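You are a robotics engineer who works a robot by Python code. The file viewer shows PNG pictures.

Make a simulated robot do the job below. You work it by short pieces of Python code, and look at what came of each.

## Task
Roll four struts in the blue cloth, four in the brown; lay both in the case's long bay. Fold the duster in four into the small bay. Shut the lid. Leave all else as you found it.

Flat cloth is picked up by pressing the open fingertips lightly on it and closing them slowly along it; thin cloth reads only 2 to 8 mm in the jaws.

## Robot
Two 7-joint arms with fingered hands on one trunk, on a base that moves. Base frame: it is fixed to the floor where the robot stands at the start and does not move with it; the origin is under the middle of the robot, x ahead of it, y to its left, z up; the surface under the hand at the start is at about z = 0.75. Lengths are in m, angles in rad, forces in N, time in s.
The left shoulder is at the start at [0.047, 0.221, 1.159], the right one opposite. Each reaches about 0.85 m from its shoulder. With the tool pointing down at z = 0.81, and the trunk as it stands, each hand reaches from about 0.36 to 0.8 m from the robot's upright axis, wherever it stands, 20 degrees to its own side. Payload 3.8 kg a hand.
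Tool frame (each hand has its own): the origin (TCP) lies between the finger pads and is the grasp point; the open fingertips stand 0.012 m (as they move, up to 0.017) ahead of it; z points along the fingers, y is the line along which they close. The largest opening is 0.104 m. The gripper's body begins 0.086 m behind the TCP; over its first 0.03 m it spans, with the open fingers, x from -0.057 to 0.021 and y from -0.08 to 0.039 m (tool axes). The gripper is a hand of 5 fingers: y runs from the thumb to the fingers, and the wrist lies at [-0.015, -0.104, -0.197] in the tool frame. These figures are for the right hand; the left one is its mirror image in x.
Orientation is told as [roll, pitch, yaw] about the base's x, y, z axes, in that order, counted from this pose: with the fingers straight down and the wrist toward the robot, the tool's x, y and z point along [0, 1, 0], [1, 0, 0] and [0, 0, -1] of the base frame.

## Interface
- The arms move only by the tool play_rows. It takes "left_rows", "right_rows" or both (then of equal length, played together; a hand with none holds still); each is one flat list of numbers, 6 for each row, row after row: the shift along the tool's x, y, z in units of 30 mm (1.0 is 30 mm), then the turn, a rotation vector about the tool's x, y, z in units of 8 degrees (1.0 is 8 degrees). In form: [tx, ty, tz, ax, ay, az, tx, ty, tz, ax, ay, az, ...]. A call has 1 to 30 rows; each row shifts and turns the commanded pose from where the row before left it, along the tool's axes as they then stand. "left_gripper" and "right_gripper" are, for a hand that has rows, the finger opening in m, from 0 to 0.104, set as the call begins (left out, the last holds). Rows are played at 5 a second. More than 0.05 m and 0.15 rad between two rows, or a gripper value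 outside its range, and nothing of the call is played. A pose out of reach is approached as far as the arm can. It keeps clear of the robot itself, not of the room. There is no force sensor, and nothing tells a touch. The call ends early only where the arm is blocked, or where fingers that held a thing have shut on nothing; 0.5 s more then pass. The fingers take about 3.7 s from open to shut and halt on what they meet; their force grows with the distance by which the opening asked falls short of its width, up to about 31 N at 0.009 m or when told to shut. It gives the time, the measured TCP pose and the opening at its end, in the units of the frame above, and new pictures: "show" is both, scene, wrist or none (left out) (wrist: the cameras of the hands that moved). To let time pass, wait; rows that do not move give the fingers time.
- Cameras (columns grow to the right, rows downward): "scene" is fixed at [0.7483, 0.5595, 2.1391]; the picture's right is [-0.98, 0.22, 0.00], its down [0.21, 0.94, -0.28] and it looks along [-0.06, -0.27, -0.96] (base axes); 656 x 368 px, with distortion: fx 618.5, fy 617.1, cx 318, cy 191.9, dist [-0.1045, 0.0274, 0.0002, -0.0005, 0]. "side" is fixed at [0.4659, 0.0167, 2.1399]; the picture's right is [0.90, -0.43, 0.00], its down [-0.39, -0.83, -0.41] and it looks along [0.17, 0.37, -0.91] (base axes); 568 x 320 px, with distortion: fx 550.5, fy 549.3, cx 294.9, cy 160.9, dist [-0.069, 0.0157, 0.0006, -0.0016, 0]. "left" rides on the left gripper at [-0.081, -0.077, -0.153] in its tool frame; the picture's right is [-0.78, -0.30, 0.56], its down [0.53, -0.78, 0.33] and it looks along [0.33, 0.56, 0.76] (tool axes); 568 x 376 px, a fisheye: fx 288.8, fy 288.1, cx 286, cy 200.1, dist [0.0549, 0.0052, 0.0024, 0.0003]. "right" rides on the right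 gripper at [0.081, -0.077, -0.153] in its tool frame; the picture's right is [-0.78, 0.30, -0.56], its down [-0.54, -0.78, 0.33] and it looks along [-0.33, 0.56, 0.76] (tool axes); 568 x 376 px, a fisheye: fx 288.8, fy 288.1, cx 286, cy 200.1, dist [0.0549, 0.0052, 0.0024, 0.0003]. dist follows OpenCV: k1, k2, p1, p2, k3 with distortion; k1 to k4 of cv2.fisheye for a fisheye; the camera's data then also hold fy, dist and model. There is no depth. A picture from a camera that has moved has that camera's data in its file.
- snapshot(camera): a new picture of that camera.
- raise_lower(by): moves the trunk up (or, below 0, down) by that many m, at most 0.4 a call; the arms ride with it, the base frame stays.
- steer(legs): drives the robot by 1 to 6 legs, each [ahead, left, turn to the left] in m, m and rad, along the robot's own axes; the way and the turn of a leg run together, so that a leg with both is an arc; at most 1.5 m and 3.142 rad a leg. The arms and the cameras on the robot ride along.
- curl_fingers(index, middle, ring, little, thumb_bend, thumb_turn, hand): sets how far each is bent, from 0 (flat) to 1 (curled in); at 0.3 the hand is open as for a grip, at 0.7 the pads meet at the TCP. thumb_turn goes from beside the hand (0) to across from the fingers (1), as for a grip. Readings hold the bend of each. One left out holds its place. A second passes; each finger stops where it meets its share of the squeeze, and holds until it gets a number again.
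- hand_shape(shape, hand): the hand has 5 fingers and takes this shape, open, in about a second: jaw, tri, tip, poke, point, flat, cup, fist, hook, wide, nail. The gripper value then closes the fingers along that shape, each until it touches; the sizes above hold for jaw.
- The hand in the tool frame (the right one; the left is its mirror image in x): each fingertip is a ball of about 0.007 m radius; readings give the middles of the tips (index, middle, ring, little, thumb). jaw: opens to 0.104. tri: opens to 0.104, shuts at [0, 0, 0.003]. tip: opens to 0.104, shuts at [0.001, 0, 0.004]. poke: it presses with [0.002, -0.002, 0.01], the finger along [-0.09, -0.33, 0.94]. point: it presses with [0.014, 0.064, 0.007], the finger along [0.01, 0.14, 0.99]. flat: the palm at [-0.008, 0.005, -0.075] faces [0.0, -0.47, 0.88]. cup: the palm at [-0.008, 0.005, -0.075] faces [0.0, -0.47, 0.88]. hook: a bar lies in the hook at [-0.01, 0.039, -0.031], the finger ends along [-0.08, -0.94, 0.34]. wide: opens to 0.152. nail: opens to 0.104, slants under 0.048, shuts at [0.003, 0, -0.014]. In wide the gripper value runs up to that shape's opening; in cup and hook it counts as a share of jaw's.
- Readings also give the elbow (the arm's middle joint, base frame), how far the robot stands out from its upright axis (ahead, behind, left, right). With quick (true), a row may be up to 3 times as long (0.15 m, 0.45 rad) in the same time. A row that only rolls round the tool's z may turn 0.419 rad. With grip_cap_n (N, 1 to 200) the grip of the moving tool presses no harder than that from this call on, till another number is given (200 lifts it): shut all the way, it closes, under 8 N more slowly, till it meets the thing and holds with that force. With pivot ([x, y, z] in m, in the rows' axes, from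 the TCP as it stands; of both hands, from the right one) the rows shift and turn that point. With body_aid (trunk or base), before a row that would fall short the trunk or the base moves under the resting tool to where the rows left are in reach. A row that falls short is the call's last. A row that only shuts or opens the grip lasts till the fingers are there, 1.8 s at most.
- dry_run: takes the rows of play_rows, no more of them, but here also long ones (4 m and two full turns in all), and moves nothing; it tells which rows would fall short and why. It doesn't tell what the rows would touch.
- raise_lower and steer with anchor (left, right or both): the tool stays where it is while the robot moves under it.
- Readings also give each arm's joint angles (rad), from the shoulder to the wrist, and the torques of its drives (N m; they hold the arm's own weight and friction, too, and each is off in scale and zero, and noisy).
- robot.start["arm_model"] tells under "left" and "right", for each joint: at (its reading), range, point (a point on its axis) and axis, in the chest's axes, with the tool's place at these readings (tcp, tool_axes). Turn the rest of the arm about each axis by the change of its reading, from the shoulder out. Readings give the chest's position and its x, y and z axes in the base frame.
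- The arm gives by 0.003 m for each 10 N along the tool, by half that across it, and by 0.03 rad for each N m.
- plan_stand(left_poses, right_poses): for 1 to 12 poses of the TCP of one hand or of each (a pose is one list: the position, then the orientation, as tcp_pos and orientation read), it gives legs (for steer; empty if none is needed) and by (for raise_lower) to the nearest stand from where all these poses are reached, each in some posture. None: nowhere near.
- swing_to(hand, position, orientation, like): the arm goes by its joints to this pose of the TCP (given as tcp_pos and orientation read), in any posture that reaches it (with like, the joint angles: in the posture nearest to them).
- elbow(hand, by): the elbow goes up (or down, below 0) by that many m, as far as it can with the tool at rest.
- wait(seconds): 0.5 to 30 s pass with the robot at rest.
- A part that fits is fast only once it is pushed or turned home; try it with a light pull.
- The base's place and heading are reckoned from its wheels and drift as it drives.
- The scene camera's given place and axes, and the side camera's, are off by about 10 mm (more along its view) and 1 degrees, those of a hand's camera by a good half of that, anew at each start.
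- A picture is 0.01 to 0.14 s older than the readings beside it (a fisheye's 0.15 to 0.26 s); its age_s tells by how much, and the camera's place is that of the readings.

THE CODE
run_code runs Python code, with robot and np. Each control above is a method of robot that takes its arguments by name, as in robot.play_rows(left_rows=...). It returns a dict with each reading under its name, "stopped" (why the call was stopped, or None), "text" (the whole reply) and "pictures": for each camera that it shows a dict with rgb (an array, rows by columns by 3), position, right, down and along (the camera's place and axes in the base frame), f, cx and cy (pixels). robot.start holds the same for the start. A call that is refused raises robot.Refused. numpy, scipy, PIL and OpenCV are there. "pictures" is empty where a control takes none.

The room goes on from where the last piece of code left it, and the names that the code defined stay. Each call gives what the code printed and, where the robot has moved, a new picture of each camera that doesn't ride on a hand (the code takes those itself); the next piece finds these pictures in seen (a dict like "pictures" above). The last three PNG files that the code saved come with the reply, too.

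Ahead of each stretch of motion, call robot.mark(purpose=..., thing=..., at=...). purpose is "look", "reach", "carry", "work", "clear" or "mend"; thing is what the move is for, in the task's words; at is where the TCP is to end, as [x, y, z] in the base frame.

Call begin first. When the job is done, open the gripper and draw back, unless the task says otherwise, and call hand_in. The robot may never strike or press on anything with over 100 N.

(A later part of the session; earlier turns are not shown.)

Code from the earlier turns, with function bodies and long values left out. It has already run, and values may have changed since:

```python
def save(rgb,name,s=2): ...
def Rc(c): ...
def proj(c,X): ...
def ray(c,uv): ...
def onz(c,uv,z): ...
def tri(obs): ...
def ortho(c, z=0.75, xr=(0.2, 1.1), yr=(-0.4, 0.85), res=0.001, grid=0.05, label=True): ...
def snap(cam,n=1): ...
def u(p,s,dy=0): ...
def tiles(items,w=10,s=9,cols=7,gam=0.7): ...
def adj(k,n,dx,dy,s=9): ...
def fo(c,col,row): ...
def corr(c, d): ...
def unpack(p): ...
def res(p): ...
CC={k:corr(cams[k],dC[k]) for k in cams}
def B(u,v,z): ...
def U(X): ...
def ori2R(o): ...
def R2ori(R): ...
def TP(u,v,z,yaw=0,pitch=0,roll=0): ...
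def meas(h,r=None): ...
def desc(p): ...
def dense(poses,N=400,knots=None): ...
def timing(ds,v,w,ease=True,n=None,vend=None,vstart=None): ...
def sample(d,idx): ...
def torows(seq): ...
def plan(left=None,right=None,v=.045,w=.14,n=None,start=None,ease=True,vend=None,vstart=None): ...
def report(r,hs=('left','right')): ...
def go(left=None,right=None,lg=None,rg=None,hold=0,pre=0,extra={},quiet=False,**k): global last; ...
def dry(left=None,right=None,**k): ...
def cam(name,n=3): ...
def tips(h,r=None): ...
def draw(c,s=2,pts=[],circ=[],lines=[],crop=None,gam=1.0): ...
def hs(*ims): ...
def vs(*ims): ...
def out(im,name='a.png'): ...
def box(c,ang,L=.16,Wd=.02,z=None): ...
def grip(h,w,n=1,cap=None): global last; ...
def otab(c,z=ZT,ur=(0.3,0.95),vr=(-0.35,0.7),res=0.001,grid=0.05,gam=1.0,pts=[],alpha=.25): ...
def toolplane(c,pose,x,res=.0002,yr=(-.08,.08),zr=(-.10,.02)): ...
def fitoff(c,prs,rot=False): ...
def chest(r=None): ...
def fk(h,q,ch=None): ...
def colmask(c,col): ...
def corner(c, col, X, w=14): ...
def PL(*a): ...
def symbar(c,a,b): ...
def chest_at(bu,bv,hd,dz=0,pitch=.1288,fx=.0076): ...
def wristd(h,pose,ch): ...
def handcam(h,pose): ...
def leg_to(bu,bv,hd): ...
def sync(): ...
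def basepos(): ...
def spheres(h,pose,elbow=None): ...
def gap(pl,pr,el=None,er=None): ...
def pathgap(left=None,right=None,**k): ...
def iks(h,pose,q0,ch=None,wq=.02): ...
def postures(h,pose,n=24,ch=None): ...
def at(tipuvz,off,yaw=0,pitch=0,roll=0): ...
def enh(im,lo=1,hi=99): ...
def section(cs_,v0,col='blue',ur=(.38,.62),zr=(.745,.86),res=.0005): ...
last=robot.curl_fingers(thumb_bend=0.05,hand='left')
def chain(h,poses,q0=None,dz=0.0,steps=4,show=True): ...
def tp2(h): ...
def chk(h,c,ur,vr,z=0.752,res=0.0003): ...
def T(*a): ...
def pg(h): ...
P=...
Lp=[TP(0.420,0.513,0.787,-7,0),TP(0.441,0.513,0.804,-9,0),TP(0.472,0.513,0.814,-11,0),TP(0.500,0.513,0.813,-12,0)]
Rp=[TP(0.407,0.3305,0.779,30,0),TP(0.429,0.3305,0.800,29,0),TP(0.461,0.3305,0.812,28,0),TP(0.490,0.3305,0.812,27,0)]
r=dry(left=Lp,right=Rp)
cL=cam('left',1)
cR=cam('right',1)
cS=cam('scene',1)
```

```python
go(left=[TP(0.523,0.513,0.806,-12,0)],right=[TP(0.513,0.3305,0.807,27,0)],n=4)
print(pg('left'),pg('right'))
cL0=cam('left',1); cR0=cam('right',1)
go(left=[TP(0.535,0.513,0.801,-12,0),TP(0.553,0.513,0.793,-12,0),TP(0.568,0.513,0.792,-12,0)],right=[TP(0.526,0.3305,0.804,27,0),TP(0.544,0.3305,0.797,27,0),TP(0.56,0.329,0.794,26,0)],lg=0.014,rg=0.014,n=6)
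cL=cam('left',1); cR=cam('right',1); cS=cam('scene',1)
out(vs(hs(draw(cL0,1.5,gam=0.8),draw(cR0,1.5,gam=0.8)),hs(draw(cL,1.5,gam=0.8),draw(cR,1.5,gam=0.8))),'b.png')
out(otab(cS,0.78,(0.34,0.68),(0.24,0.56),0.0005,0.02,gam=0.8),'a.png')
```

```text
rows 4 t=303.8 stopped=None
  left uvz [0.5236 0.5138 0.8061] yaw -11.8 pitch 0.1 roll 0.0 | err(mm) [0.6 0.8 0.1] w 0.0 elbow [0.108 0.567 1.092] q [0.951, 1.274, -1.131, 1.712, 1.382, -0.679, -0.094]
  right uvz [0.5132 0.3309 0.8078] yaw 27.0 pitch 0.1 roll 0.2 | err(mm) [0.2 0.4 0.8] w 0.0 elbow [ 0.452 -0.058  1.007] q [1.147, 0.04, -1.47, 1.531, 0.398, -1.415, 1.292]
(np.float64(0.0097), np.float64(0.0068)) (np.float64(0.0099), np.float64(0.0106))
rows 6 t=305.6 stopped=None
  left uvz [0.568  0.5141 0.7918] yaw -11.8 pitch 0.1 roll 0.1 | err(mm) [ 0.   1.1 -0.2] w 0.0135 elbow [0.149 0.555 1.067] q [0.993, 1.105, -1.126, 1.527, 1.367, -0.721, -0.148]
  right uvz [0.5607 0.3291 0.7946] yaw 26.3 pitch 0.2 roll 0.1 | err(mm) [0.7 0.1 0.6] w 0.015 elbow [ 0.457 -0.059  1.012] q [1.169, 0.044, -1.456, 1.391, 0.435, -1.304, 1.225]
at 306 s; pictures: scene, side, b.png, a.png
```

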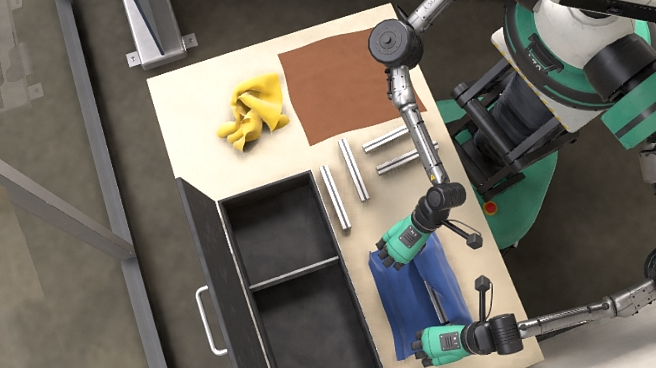

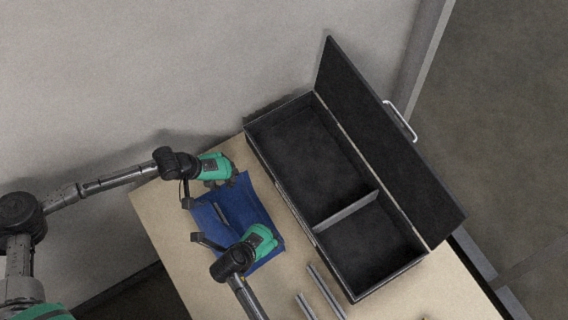

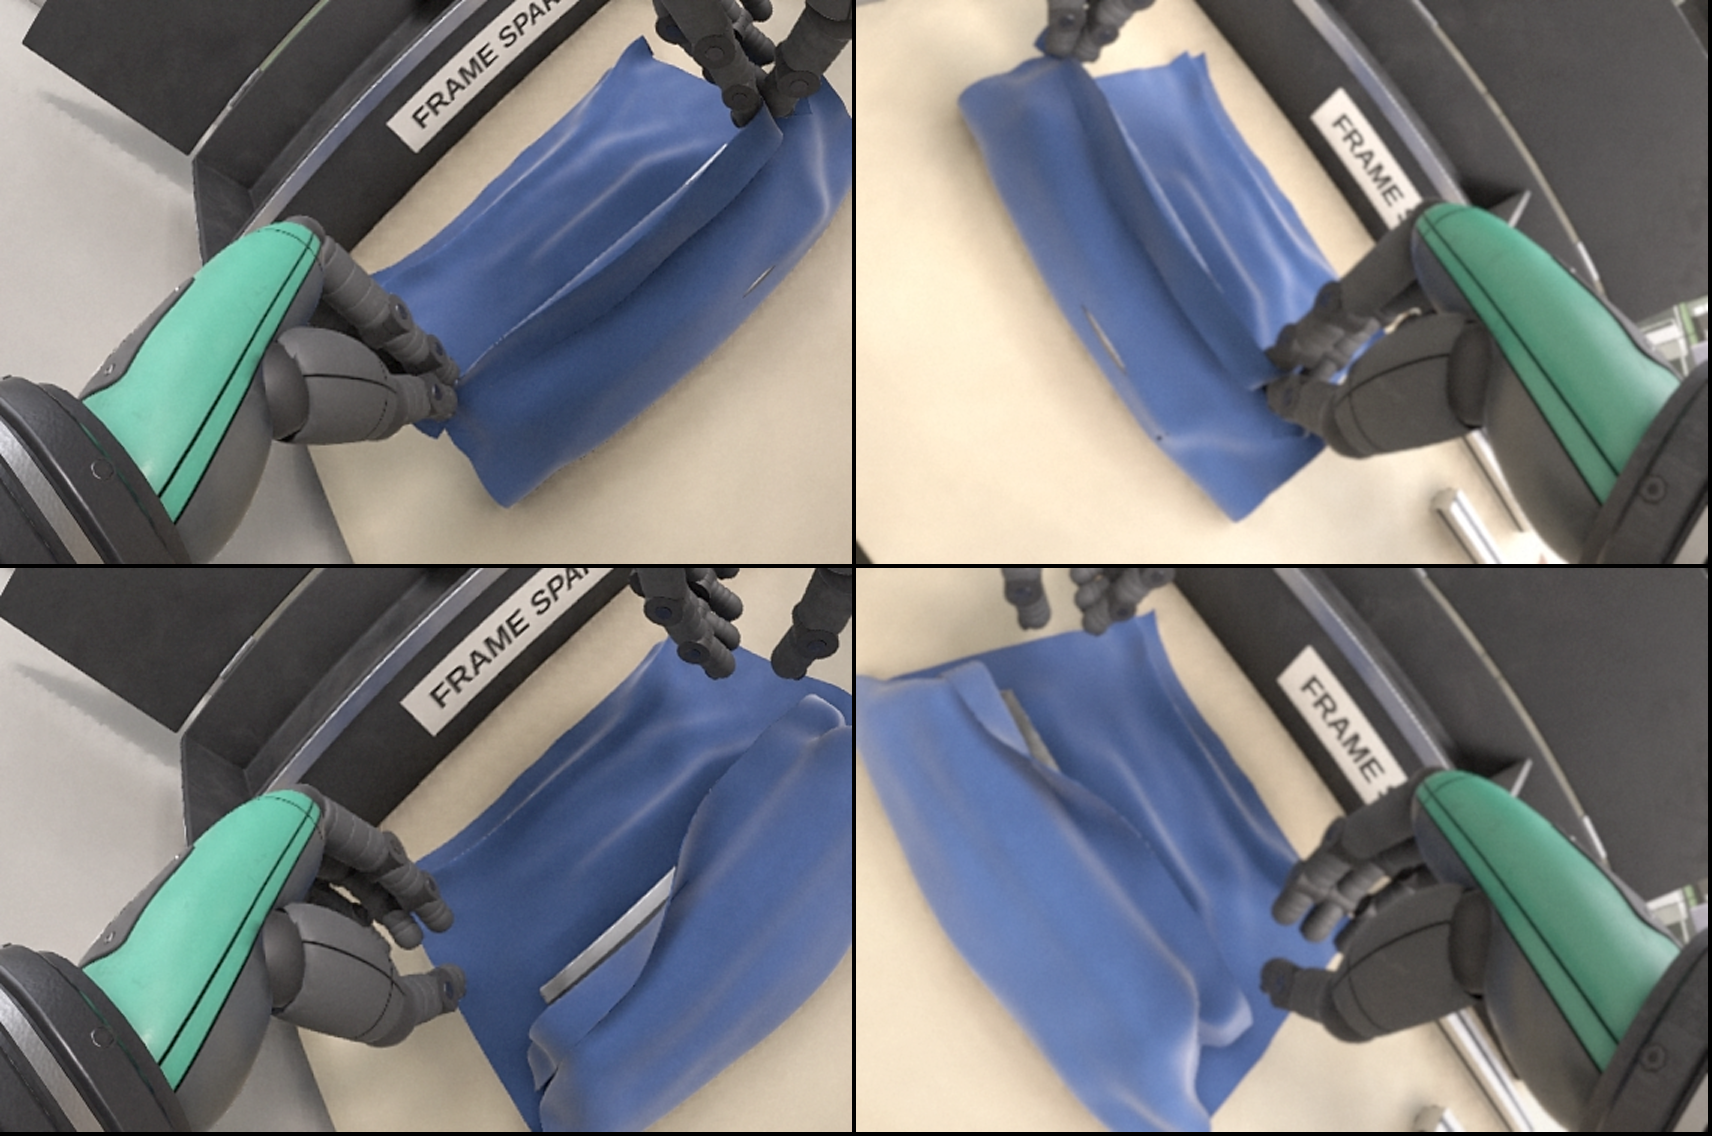

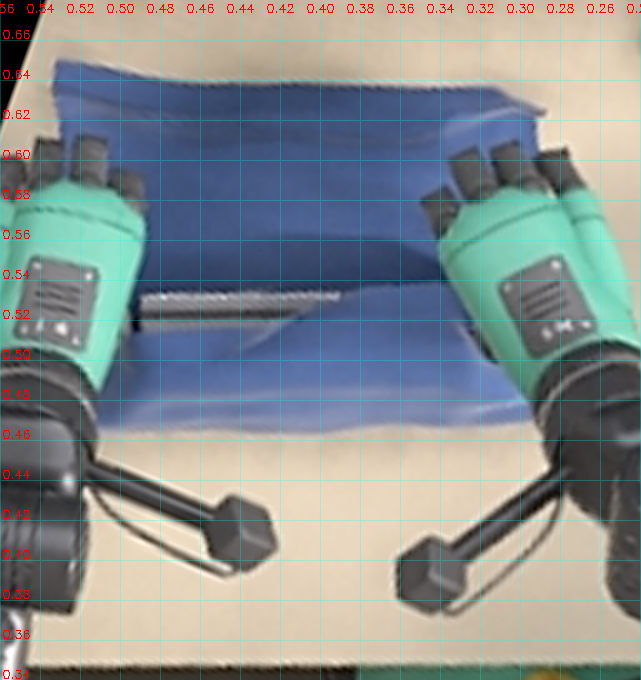

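```python
robot.mark(purpose='reach',thing='blue cloth',at=list(B(0.619,0.508,0.758)))
Lp=[TP(0.60,0.511,0.79,-12,-0.7),TP(0.619,0.508,0.775,-12,-0.7)]
Rp=[TP(0.592,0.324,0.791,24,-0.5),TP(0.610,0.320,0.775,22,-0.5)]
print(pathgap(left=Lp,right=Rp)); r=dry(left=Lp,right=Rp); assert 'every row' in r['text']
go(left=Lp,right=Rp,lg=0.033,rg=0.033,n=4)
cL=cam('left',1); cR=cam('right',2); cS=cam('scene',1)
out(hs(chk('left',cL,(0.55,0.70),(0.44,0.58)),chk('right',cR,(0.55,0.70),(0.25,0.39))),'a.png')
out(hs(draw(cL,1.5,gam=0.8),draw(cR,1.5,gam=0.8)),'b.png')
```

```text
((0.029, (12, 12)), 4)
4 rows: every row is in reach
left fingertips at the last pose, as now bent (base frame): [[0.574, 0.566, 0.771], [0.576, 0.582, 0.771], [0.578, 0.599, 0.775], [0.58, 0.614, 0.788], [0.545, 0.574, 0.771]]
right fingertips at the last pose, as now bent (base frame): [[0.582, 0.397, 0.772], [0.59, 0.382, 0.772], [0.598, 0.367, 0.776], [0.606, 0.355, 0.789], [0.559, 0.378, 0.773]]
rows 4 t=306.9 stopped=None
  left uvz [0.6193 0.509  0.7752] yaw -11.9 pitch -0.7 roll 0.0 | err(mm) [0.3 1.  0.2] w 0.0306 elbow [0.198 0.534 1.048] q [1.059, 0.915, -1.152, 1.286, 1.384, -0.717, -0.236]
  right uvz [0.6104 0.3204 0.775 ] yaw 22.3 pitch -0.2 roll 0.1 | err(mm) [0.4 0.4 0. ] w 0.0333 elbow [ 0.455 -0.055  1.012] q [1.164, 0.028, -1.429, 1.22, 0.426, -1.21, 1.199]
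at 307 s; pictures: scene, side, a.png, b.png
```

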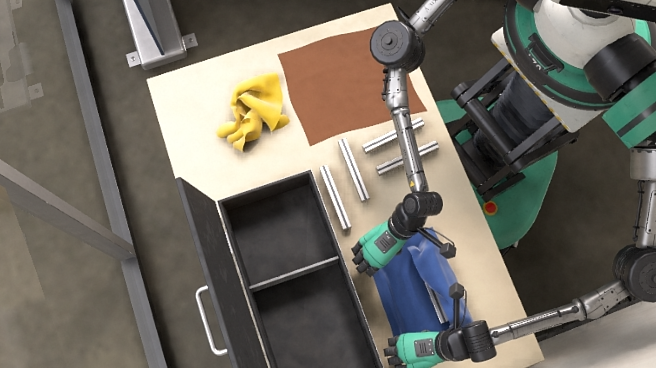

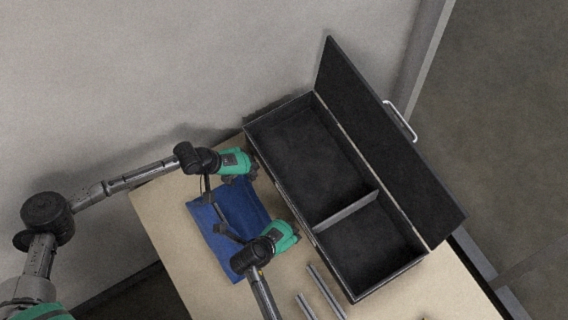

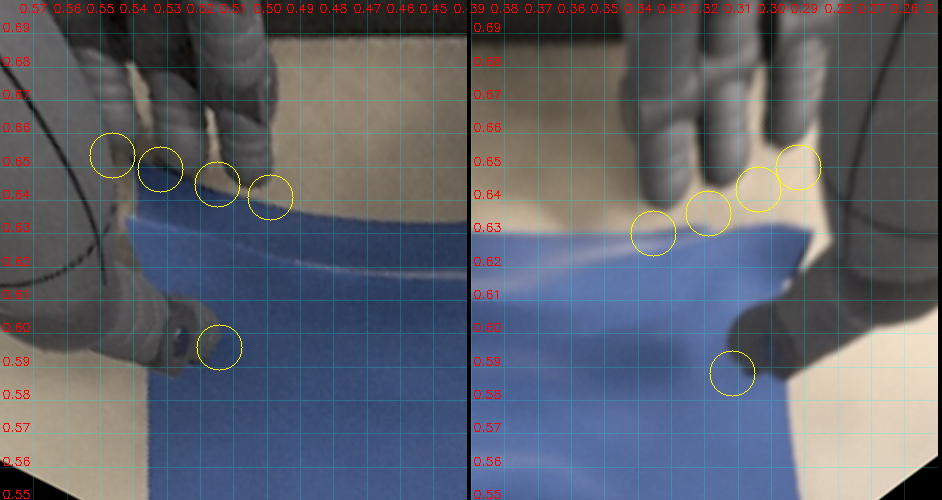

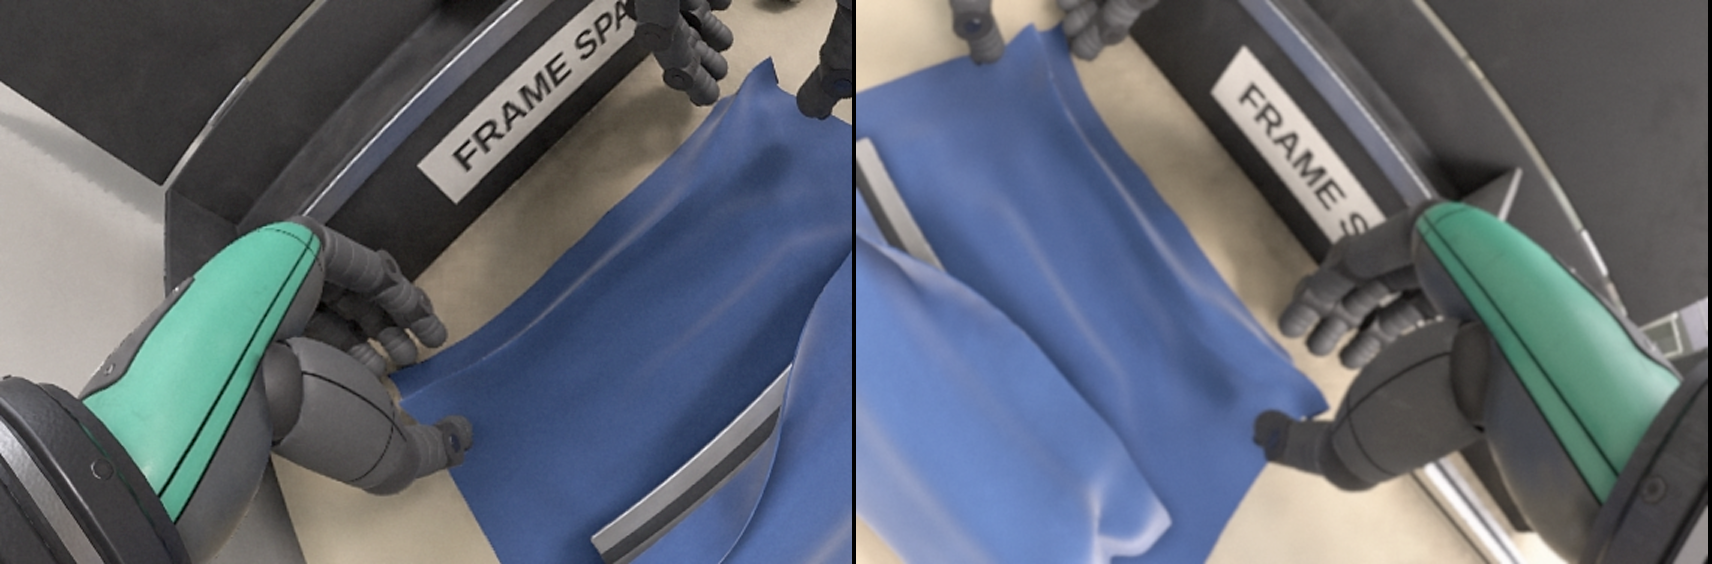

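```python
go(left=[TP(0.621,0.508,0.764,-12,-0.7),TP(0.621,0.508,0.7572,-12,-0.7)],right=[TP(0.615,0.320,0.765,22,-0.5),TP(0.615,0.320,0.7577,22,-0.5)],n=3)
go(left=[TP(0.606,0.511,0.7572,-12,-0.7)],right=[TP(0.601,0.315,0.7577,22,-0.5)],lg=0.0,rg=0.0,n=7,extra={'grip_cap_n':20})
print(pg('left'),pg('right'))
cL=cam('left',1); cR=cam('right',1)
out(hs(draw(cL,1.5,gam=0.8),draw(cR,1.5,gam=0.8)),'a.png')
if min(pg('left')[0],pg('right')[0])>0.009:
    robot.mark(purpose='work',thing='blue cloth',at=list(B(0.48,0.509,0.806)))
    path=[(0.598,0.784),(0.575,0.811),(0.54,0.824),(0.505,0.818),(0.482,0.808)]
    Lp=[TP(u_,0.509,z,-12,0) for u_,z in path]; Rp=[TP(u_-0.006,0.317,z,22+i*0.8,0) for i,(u_,z) in enumerate(path)]
    r=dry(left=Lp,right=Rp); assert 'every row' in r['text']
    go(left=Lp,right=Rp,v=0.016)
    print(pg('left'),pg('right'))
    cL=cam('left',1); cR=cam('right',1); cS=cam('scene',1)
    out(hs(draw(cL,1.5,gam=0.8),draw(cR,1.5,gam=0.8)),'b.png')
    out(otab(cS,0.78,(0.34,0.68),(0.24,0.56),0.0005,0.02,gam=0.8),'c.png')
```

```text
rows 3 t=308.0 stopped=None
  left uvz [0.6214 0.5088 0.7612] yaw -11.8 pitch -0.7 roll 0.1 | err(mm) [0.4 0.8 4. ] w 0.0312 elbow [0.203 0.528 1.042] q [1.042, 0.881, -1.152, 1.237, 1.388, -0.696, -0.265]
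  right uvz [0.6148 0.3201 0.7602] yaw 22.3 pitch -0.2 roll 0.1 | err(mm) [-0.2  0.1  2.5] w 0.0336 elbow [ 0.45  -0.05   1.008] q [1.145, 0.01, -1.435, 1.161, 0.414, -1.162, 1.19]
rows 7 t=309.9 stopped=None
  left uvz [0.607  0.5115 0.7614] yaw -11.9 pitch -0.9 roll 0.1 | err(mm) [1.  0.5 4.2] w 0.0 elbow [0.188 0.536 1.044] q [1.016, 0.935, -1.145, 1.304, 1.388, -0.682, -0.25]
  right uvz [0.6016 0.316  0.7615] yaw 22.3 pitch -0.5 roll 0.2 | err(mm) [0.6 1.  3.8] w 0.0 elbow [ 0.453 -0.058  1.006] q [1.147, 0.04, -1.459, 1.239, 0.407, -1.196, 1.236]
(np.float64(0.0129), np.float64(0.0129)) (np.float64(0.0136), np.float64(0.0136))
7 rows: every row is in reach
left fingertips at the last pose, as now bent (base frame): [[0.428, 0.554, 0.803], [0.429, 0.57, 0.804], [0.426, 0.587, 0.808], [0.43, 0.601, 0.82], [0.415, 0.56, 0.804]]
right fingertips at the last pose, as now bent (base frame): [[0.439, 0.375, 0.803], [0.447, 0.359, 0.803], [0.454, 0.343, 0.808], [0.463, 0.332, 0.82], [0.431, 0.362, 0.804]]
rows 11 t=312.8 stopped=None
  left uvz [0.4819 0.5101 0.8077] yaw -11.8 pitch 0.0 roll 0.0 | err(mm) [-0.1  1.1 -0.3] w 0.0 elbow [0.073 0.57  1.115] q [0.876, 1.417, -1.126, 1.857, 1.382, -0.604, -0.056]
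  right uvz [0.4766 0.3171 0.8085] yaw 24.9 pitch -0.2 roll 0.1 | err(mm) [0.6 0.1 0.5] w 0.0 elbow [ 0.451 -0.064  1.002] q [1.129, 0.058, -1.515, 1.655, 0.363, -1.518, 1.401]
(np.float64(0.0128), np.float64(0.0124)) (np.float64(0.0119), np.float64(0.0091))
at 313 s; pictures: scene, side, a.png, b.png, c.png
```

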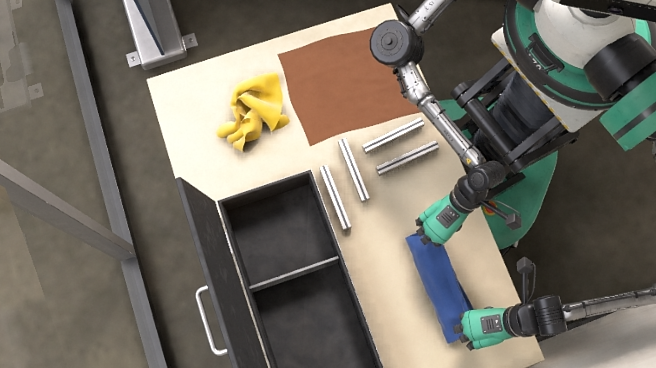

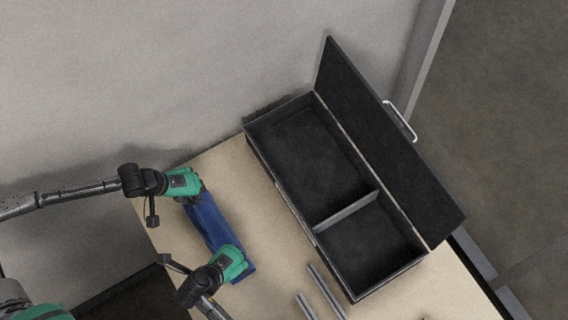

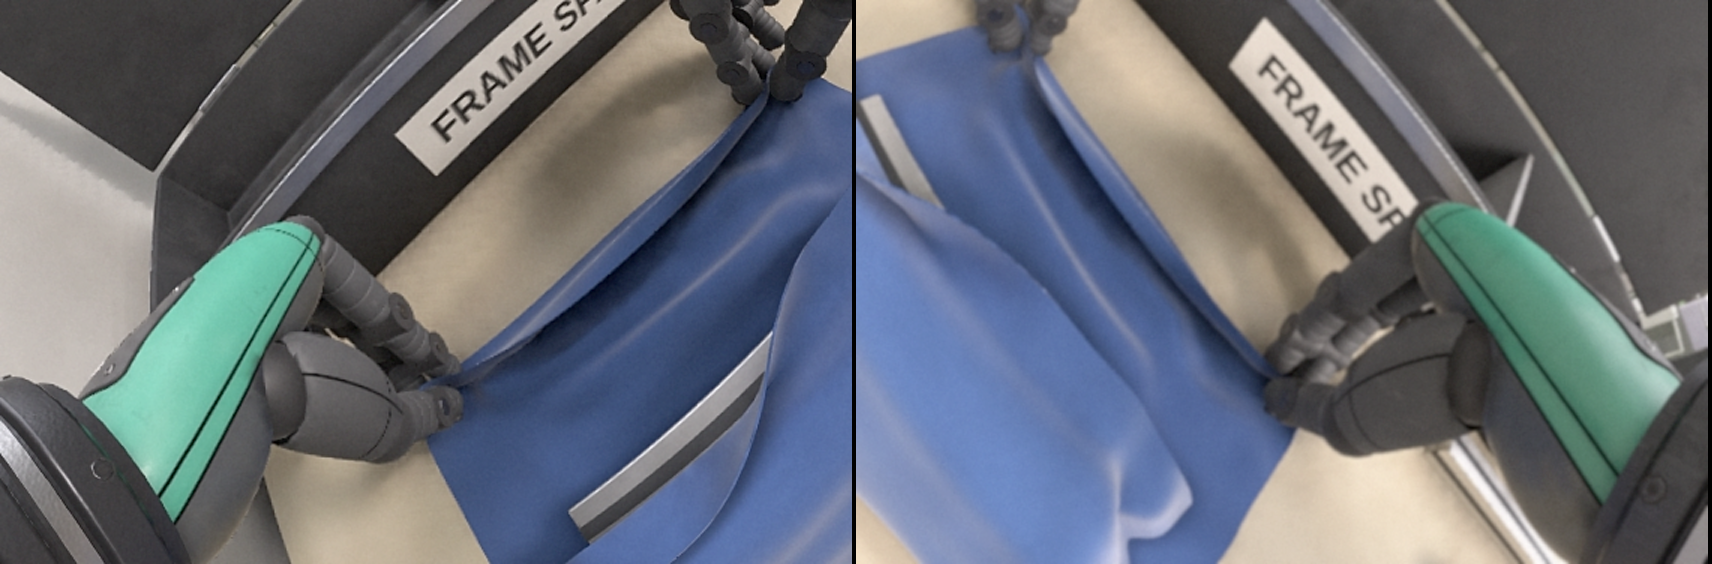

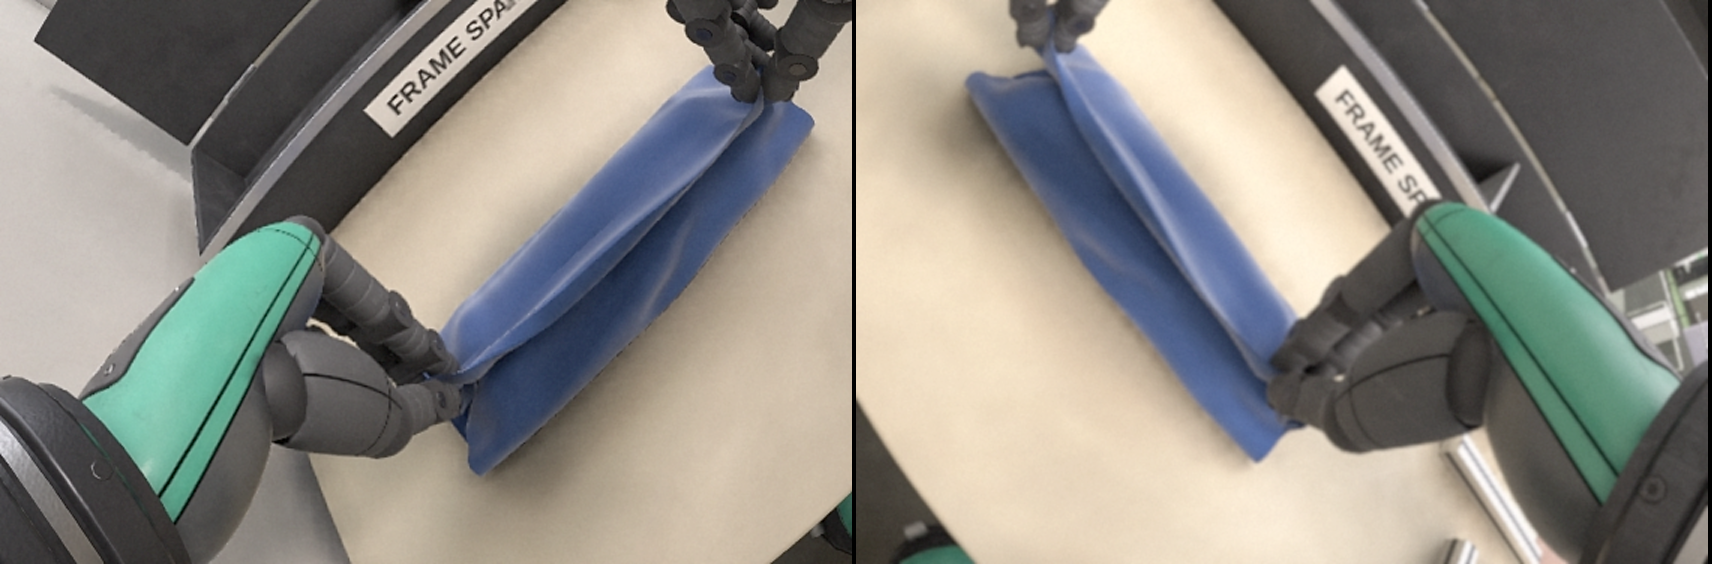

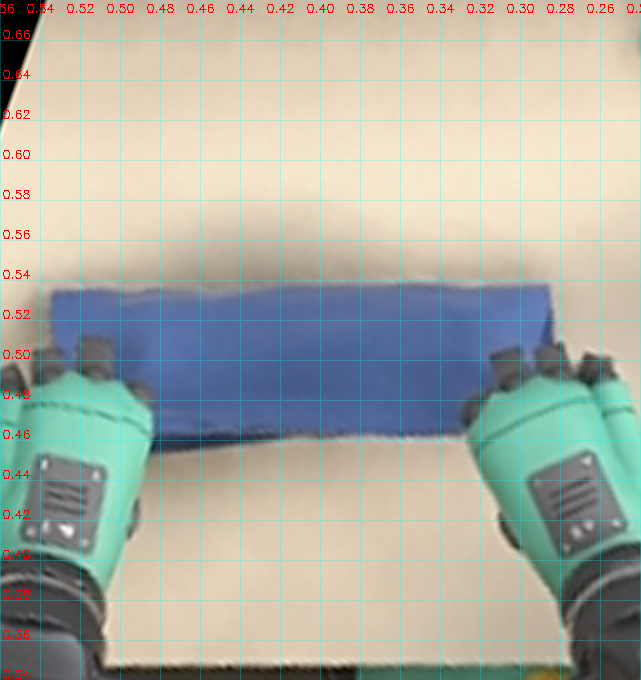

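```python
go(left=[TP(0.468,0.509,0.801,-11,0),TP(0.458,0.509,0.792,-10,0)],right=[TP(0.463,0.316,0.802,26,0),TP(0.452,0.316,0.793,27,0)],n=4)
print(pg('left'),pg('right'))
cL0=cam('left',1); cR0=cam('right',1)
robot.mark(purpose='clear',thing='blue roll',at=list(B(0.42,0.52,0.82)))
go(left=[TP(0.447,0.509,0.782,-9,0),TP(0.432,0.510,0.773,-8,0),TP(0.418,0.511,0.773,-8,0)],right=[TP(0.441,0.316,0.783,28,0),TP(0.426,0.315,0.773,29,0),TP(0.412,0.313,0.773,30,0)],lg=0.014,rg=0.014,n=6)
cL=cam('left',1); cR=cam('right',1); cS=cam('scene',2)
out(vs(hs(draw(cL0,1.5,gam=0.8),draw(cR0,1.5,gam=0.8)),hs(draw(cL,1.5,gam=0.8),draw(cR,1.5,gam=0.8))),'b.png')
out(otab(cS,0.77,(0.34,0.62),(0.24,0.56),0.0005,0.02,gam=0.8),'a.png')
```

```text
rows 4 t=316.4 stopped=None
  left uvz [0.4577 0.5097 0.7918] yaw -9.9 pitch -0.1 roll -0.1 | err(mm) [-0.3  0.7 -0.2] w 0.0 elbow [0.058 0.57  1.125] q [0.82, 1.48, -1.155, 1.913, 1.321, -0.515, 0.024]
  right uvz [0.4521 0.3165 0.793 ] yaw 27.0 pitch -0.2 roll 0.1 | err(mm) [0.1 0.5 0. ] w 0.0 elbow [ 0.445 -0.065  0.992] q [1.093, 0.052, -1.555, 1.682, 0.325, -1.513, 1.421]
(np.float64(0.0128), np.float64(0.0124)) (np.float64(0.0119), np.float64(0.0091))
rows 6 t=318.2 stopped=None
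  left uvz [0.4179 0.5117 0.7724] yaw -8.0 pitch -0.1 roll -0.1 | err(mm) [-0.1  0.7 -0.6] w 0.0174 elbow [0.038 0.568 1.144] q [0.745, 1.58, -1.204, 1.984, 1.225, -0.389, 0.133]
  right uvz [0.4124 0.3132 0.7731] yaw 30.0 pitch -0.2 roll 0.1 | err(mm) [0.4 0.2 0.1] w 0.0156 elbow [ 0.435 -0.064  0.98 ] q [1.054, 0.044, -1.628, 1.728, 0.276, -1.515, 1.463]
at 318 s; pictures: scene, side, b.png, a.png
```

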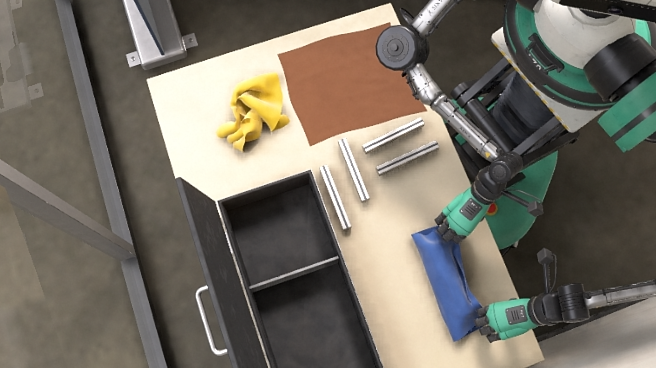

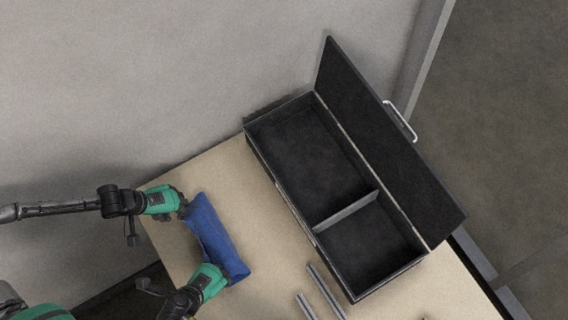

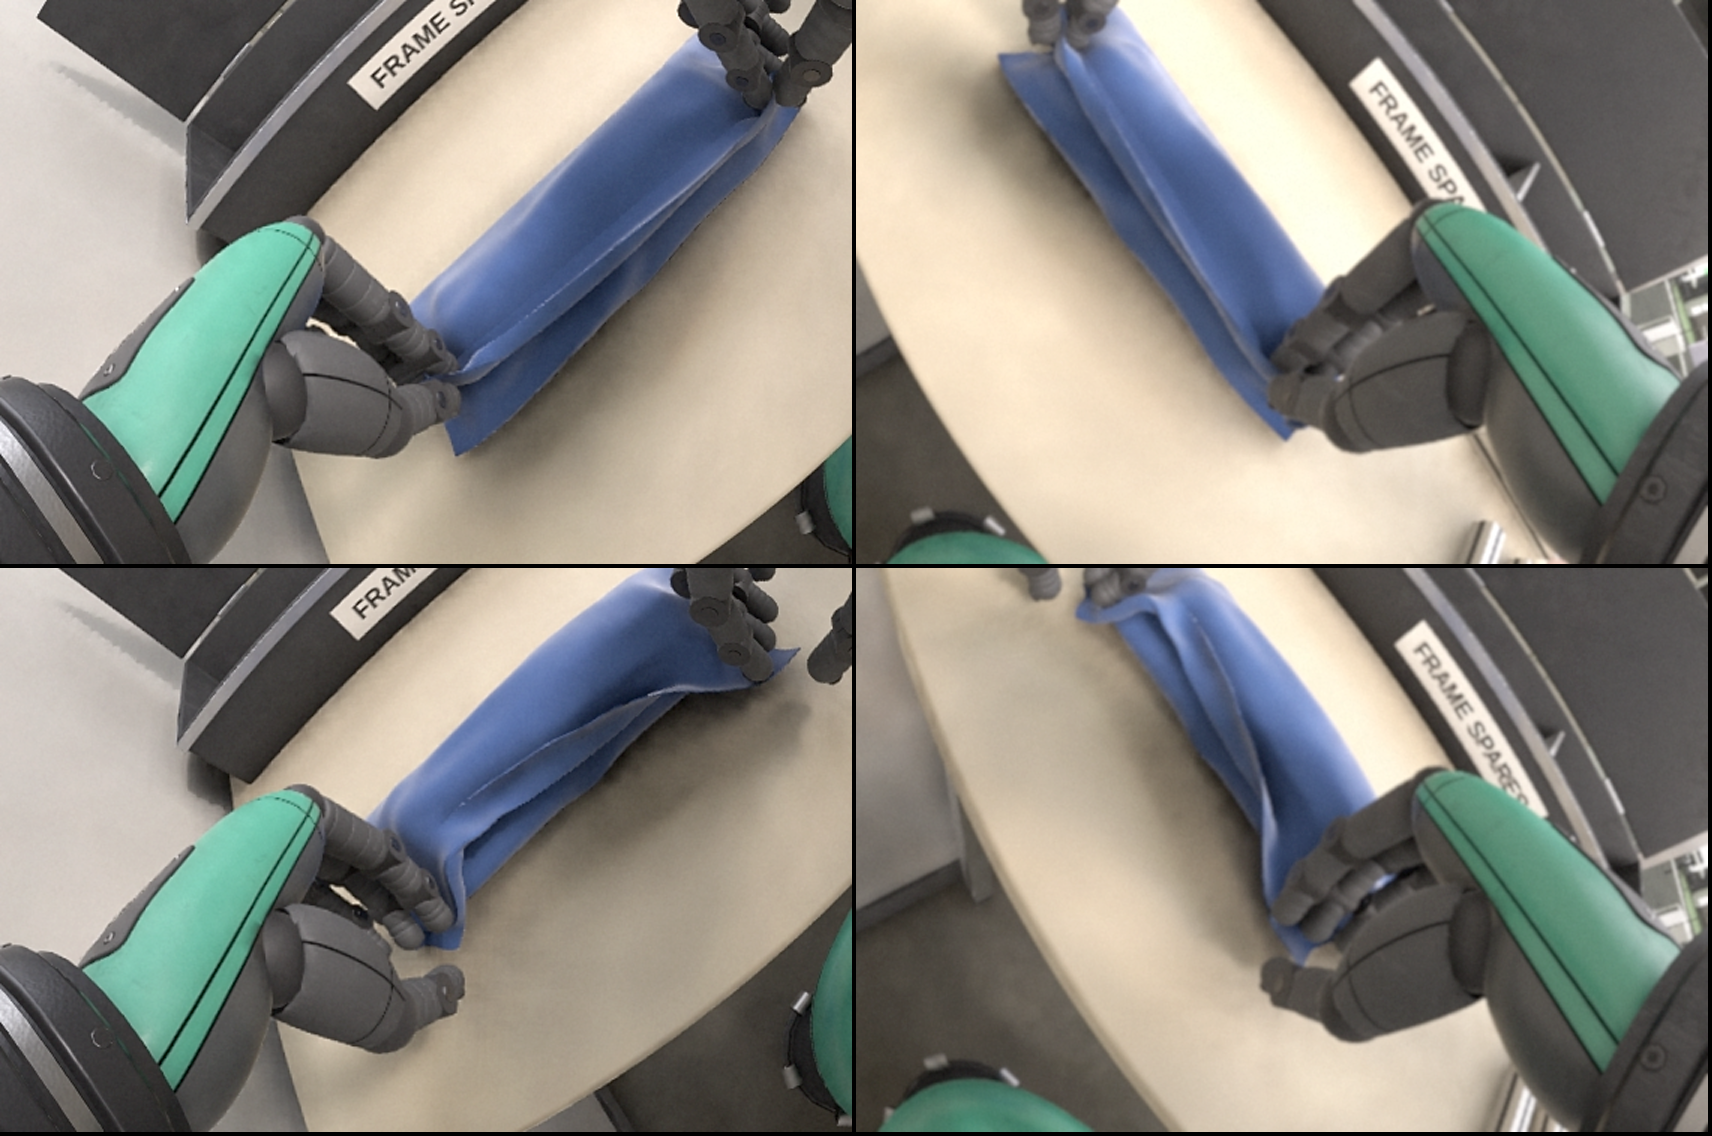

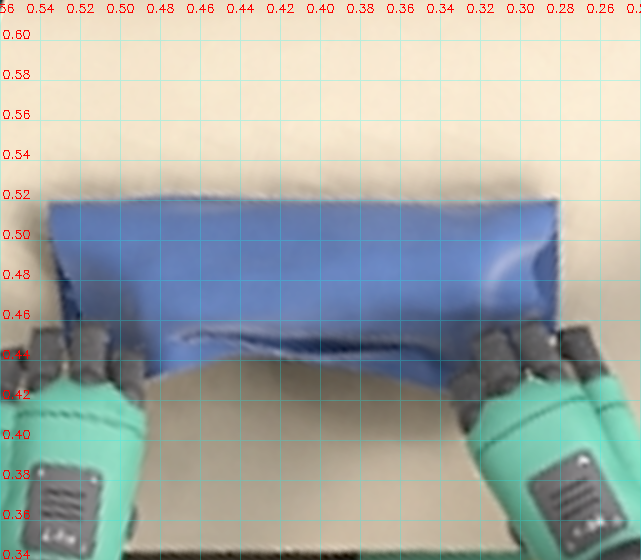

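```python
Lp=[TP(0.412,0.511,0.765,-8,0),TP(0.398,0.512,0.766,-8,0),TP(0.39,0.512,0.79,-8,0),TP(0.40,0.50,0.84,-8,0)]
Rp=[TP(0.405,0.311,0.766,31,0),TP(0.391,0.306,0.767,32,0),TP(0.385,0.295,0.79,34,0),TP(0.405,0.24,0.845,36,0)]
r=dry(left=Lp,right=Rp); assert 'every row' in r['text']
go(left=Lp,right=Rp,v=0.018)
cL=cam('left',2); cR=cam('right',2); cS=cam('scene',3); cD=cam('side',3)
out(hs(draw(cL,1.5,gam=0.8),draw(cR,1.5,gam=0.8)),'b.png')
out(hs(otab(cS,0.77,(0.36,0.58),(0.24,0.56),0.0004,0.02,gam=0.8),otab(cD,0.77,(0.36,0.58),(0.24,0.56),0.0004,0.02,gam=0.6)),'a.png')
```

```text
6 rows: every row is in reach
left fingertips at the last pose, as now bent (base frame): [[0.357, 0.535, 0.836], [0.357, 0.552, 0.836], [0.358, 0.569, 0.84], [0.361, 0.584, 0.852], [0.328, 0.542, 0.838]]
right fingertips at the last pose, as now bent (base frame): [[0.383, 0.297, 0.841], [0.395, 0.284, 0.841], [0.406, 0.273, 0.845], [0.419, 0.262, 0.857], [0.366, 0.273, 0.842]]
rows 8 t=320.3 stopped=None
  left uvz [0.3997 0.5011 0.8396] yaw -8.0 pitch -0.1 roll -0.1 | err(mm) [-0.3  1.1 -0.4] w 0.0171 elbow [0.006 0.559 1.186] q [0.852, 1.758, -1.194, 2.166, 1.349, -0.464, 0.112]
  right uvz [0.406  0.2407 0.8447] yaw 35.7 pitch -0.2 roll -0.0 | err(mm) [ 1.   0.7 -0.3] w 0.0156 elbow [ 0.464 -0.131  1.003] q [1.126, 0.29, -1.55, 2.14, 0.379, -1.632, 1.377]
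at 320 s; pictures: scene, side, b.png, a.png
```

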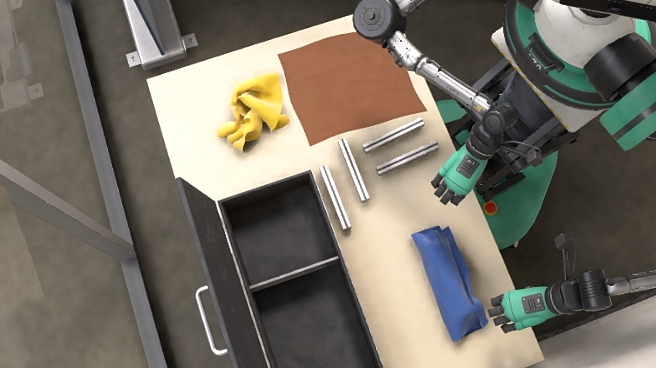

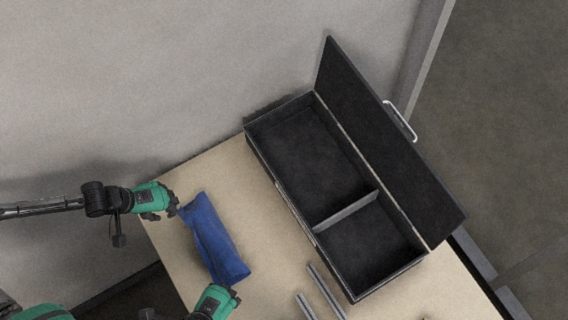

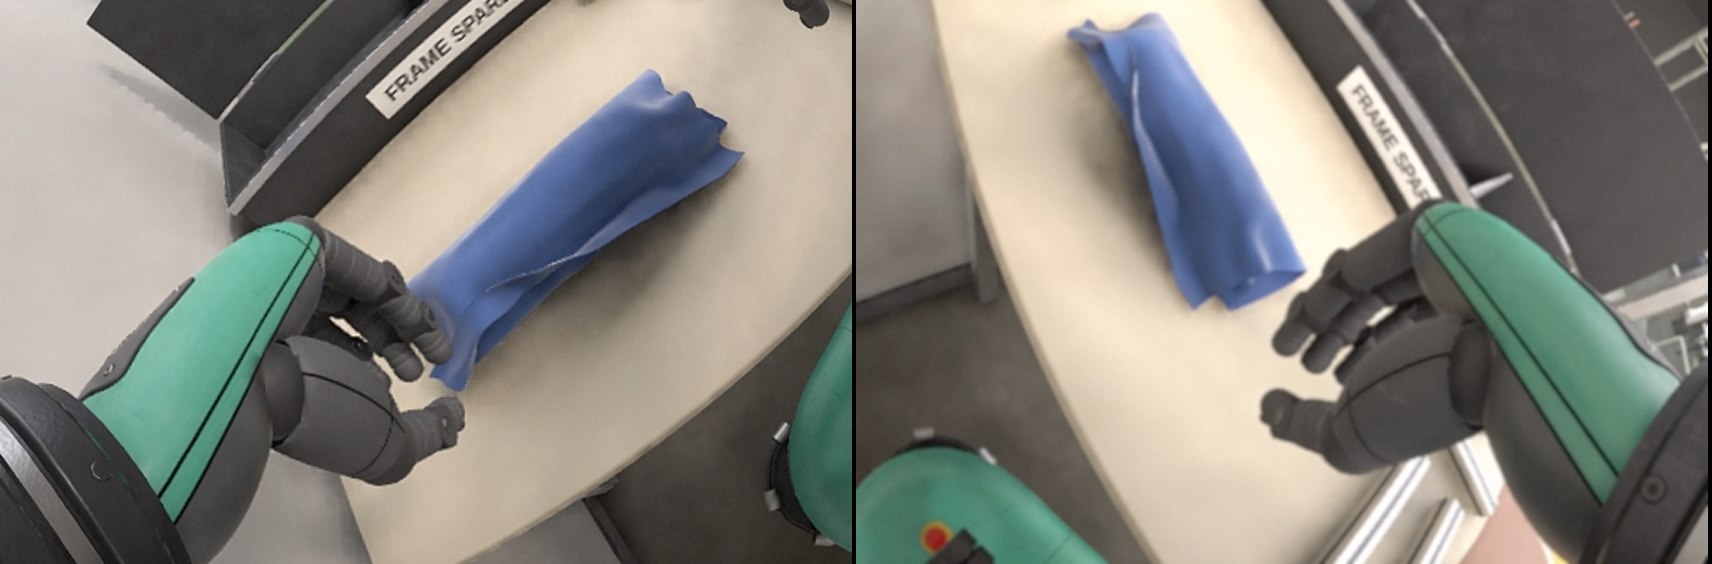

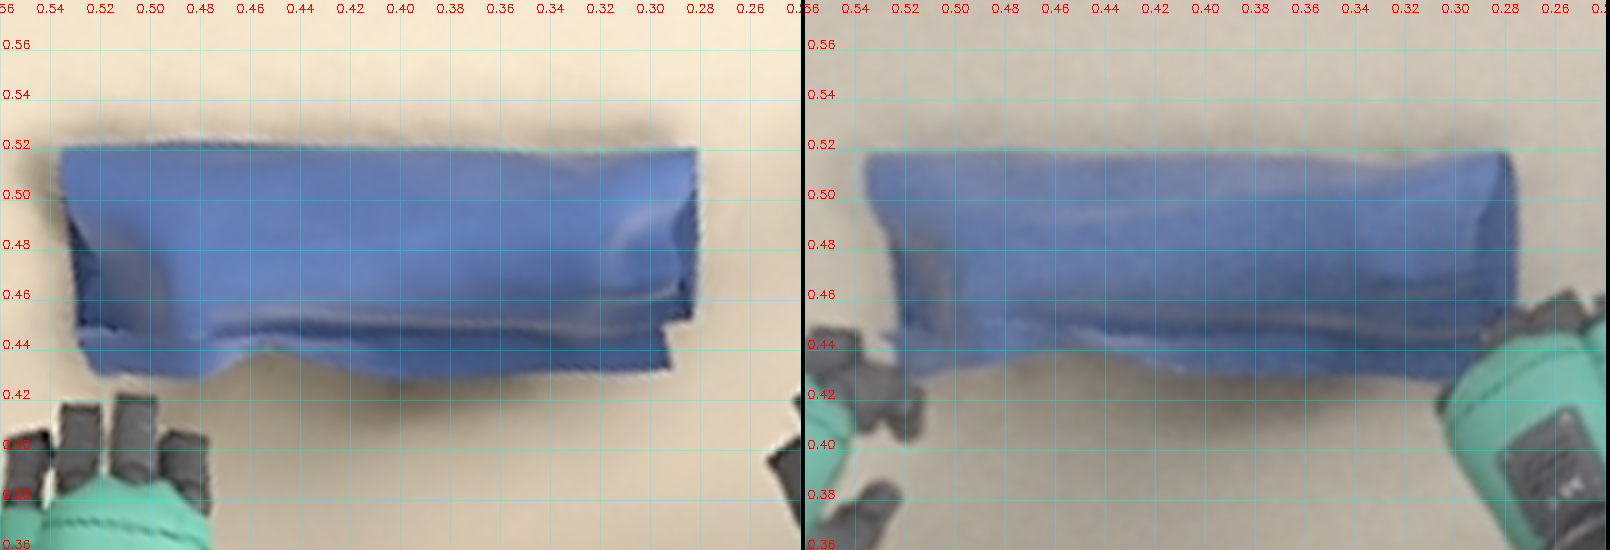

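```python
print(basepos(), last['stands out'])
cS=cam('scene',4)
out(hs(otab(cS,0.7515,(0.32,0.72),(-0.32,0.04),0.0005,0.02,gam=1.0),otab(cS,0.770,(0.32,0.72),(-0.02,0.26),0.0005,0.02,gam=1.3)),'a.png')
out(hs(draw(CC['R'],1.5),draw(CC['L'],1.5)),'b.png')
```

```text
base [0.112  0.0567] heading 16.0 chest [0.1108, 0.0703, 1.1636] stands out [0.46, 0.38, 0.58, 0.35]
None [0.46, 0.38, 0.58, 0.35]
at 320 s; pictures: a.png, b.png
```

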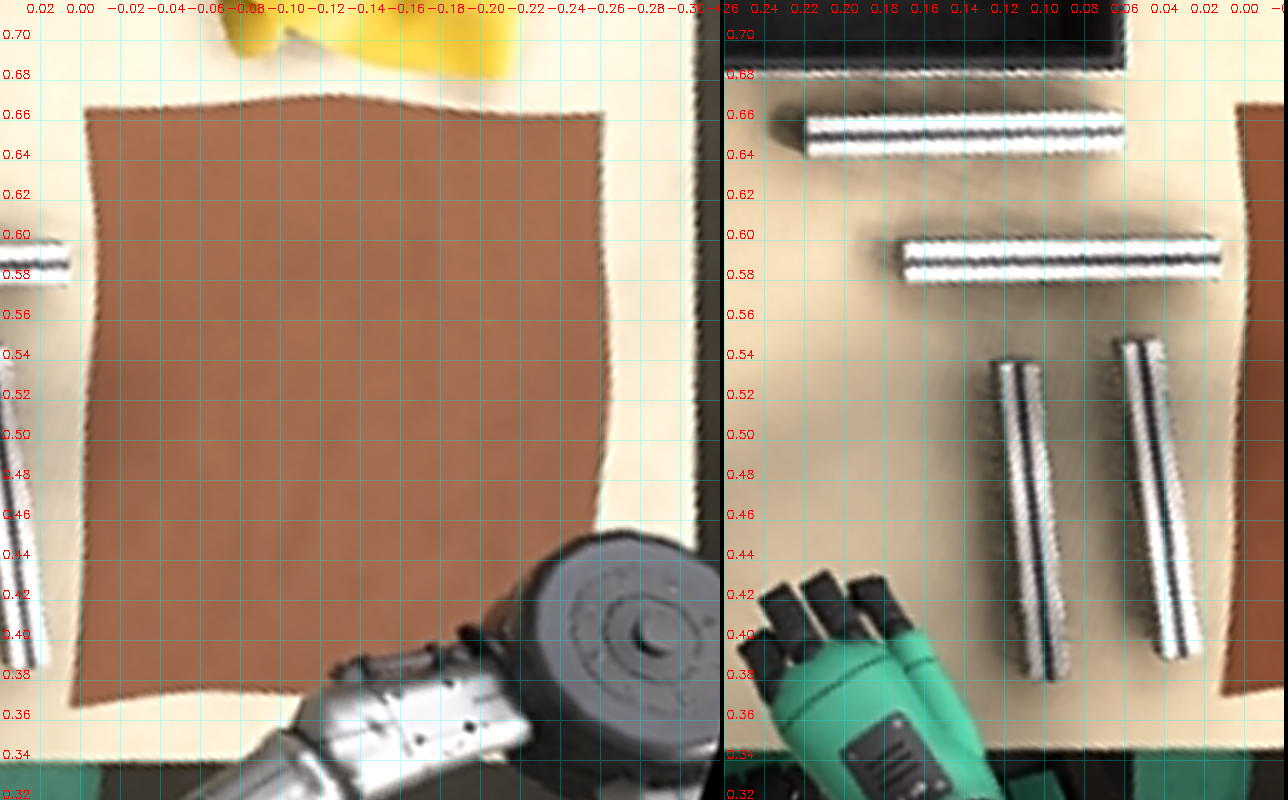

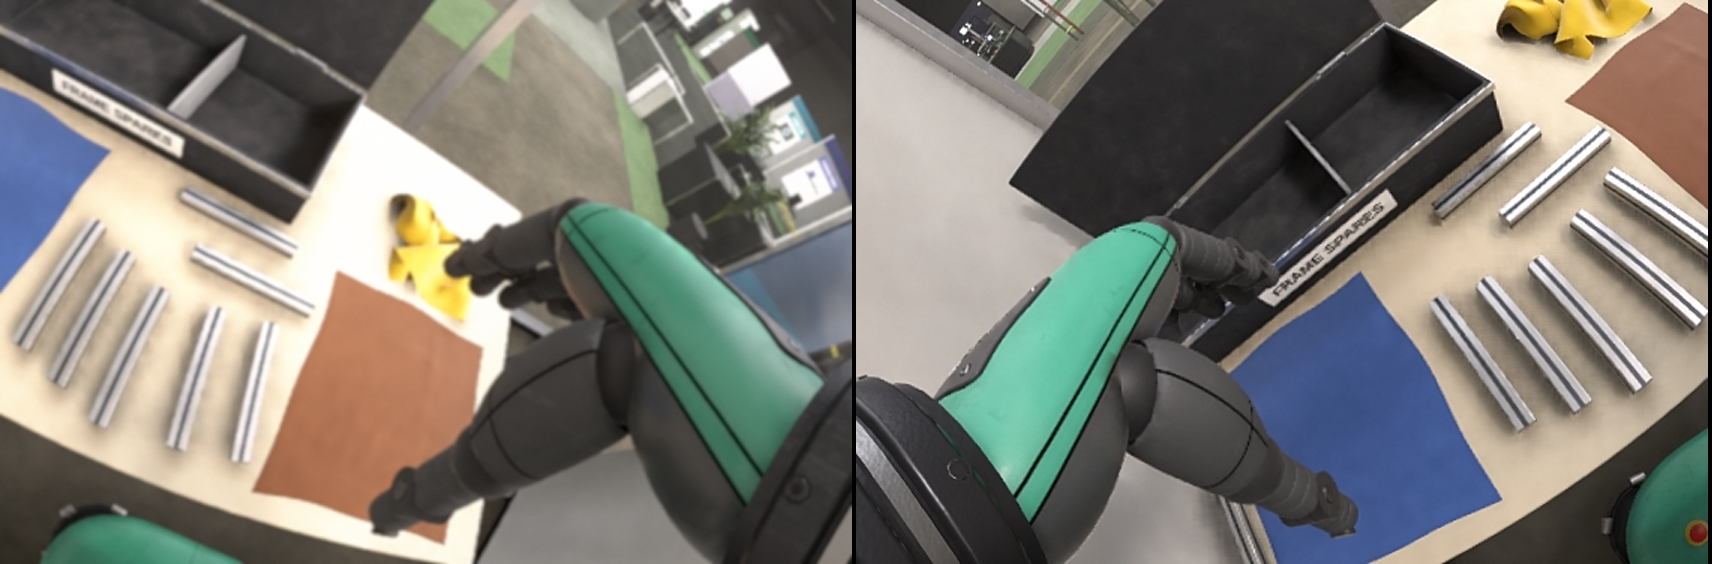

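```python
c=CC['R']
out(draw(c,3,gam=0.7),'a.png')
for px in [(340,345),(365,300),(480,290),(500,340),(400,370),(355,220),(345,212),(370,226)]:
    print(px,[U(onz(c,px,z)).round(2) for z in (0.0,0.4,0.75)])
print(U(c['position']))
cR=cam('right',2); out(draw(cR,3,gam=0.7),'b.png')
out(otab(cS,0.0,(-0.6,1.4),(-1.4,0.8),0.003,0.2,gam=0.6),'c.png')
```

```text
(340, 345) [array([ 0.51, -1.09,  0.  ]), array([ 0.46, -0.7 ,  0.4 ]), array([ 0.42, -0.37,  0.75])]
(365, 300) [array([ 0.82, -1.25,  0.  ]), array([ 0.67, -0.81,  0.4 ]), array([ 0.54, -0.43,  0.75])]
(480, 290) [array([ 1.39, -3.23,  0.  ]), array([ 1.06, -2.16,  0.4 ]), array([ 0.77, -1.22,  0.75])]
(500, 340) [array([ 0.89, -3.91,  0.  ]), array([ 0.72, -2.62,  0.4 ]), array([ 0.57, -1.49,  0.75])]
(400, 370) [array([ 0.42, -1.69,  0.  ]), array([ 0.4 , -1.11,  0.4 ]), array([ 0.39, -0.61,  0.75])]
(355, 220) [array([ 1.33, -1.08,  0.  ]), array([ 1.02, -0.7 ,  0.4 ]), array([ 0.75, -0.37,  0.75])]
(345, 212) [array([ 1.34, -0.98,  0.  ]), array([ 1.03, -0.63,  0.4 ]), array([ 0.75, -0.33,  0.75])]
(370, 226) [array([ 1.35, -1.23,  0.  ]), array([ 1.03, -0.8 ,  0.4 ]), array([ 0.75, -0.43,  0.75])]
[0.3622 0.1056 1.2443]
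at 320 s; pictures: a.png, b.png, c.png
```

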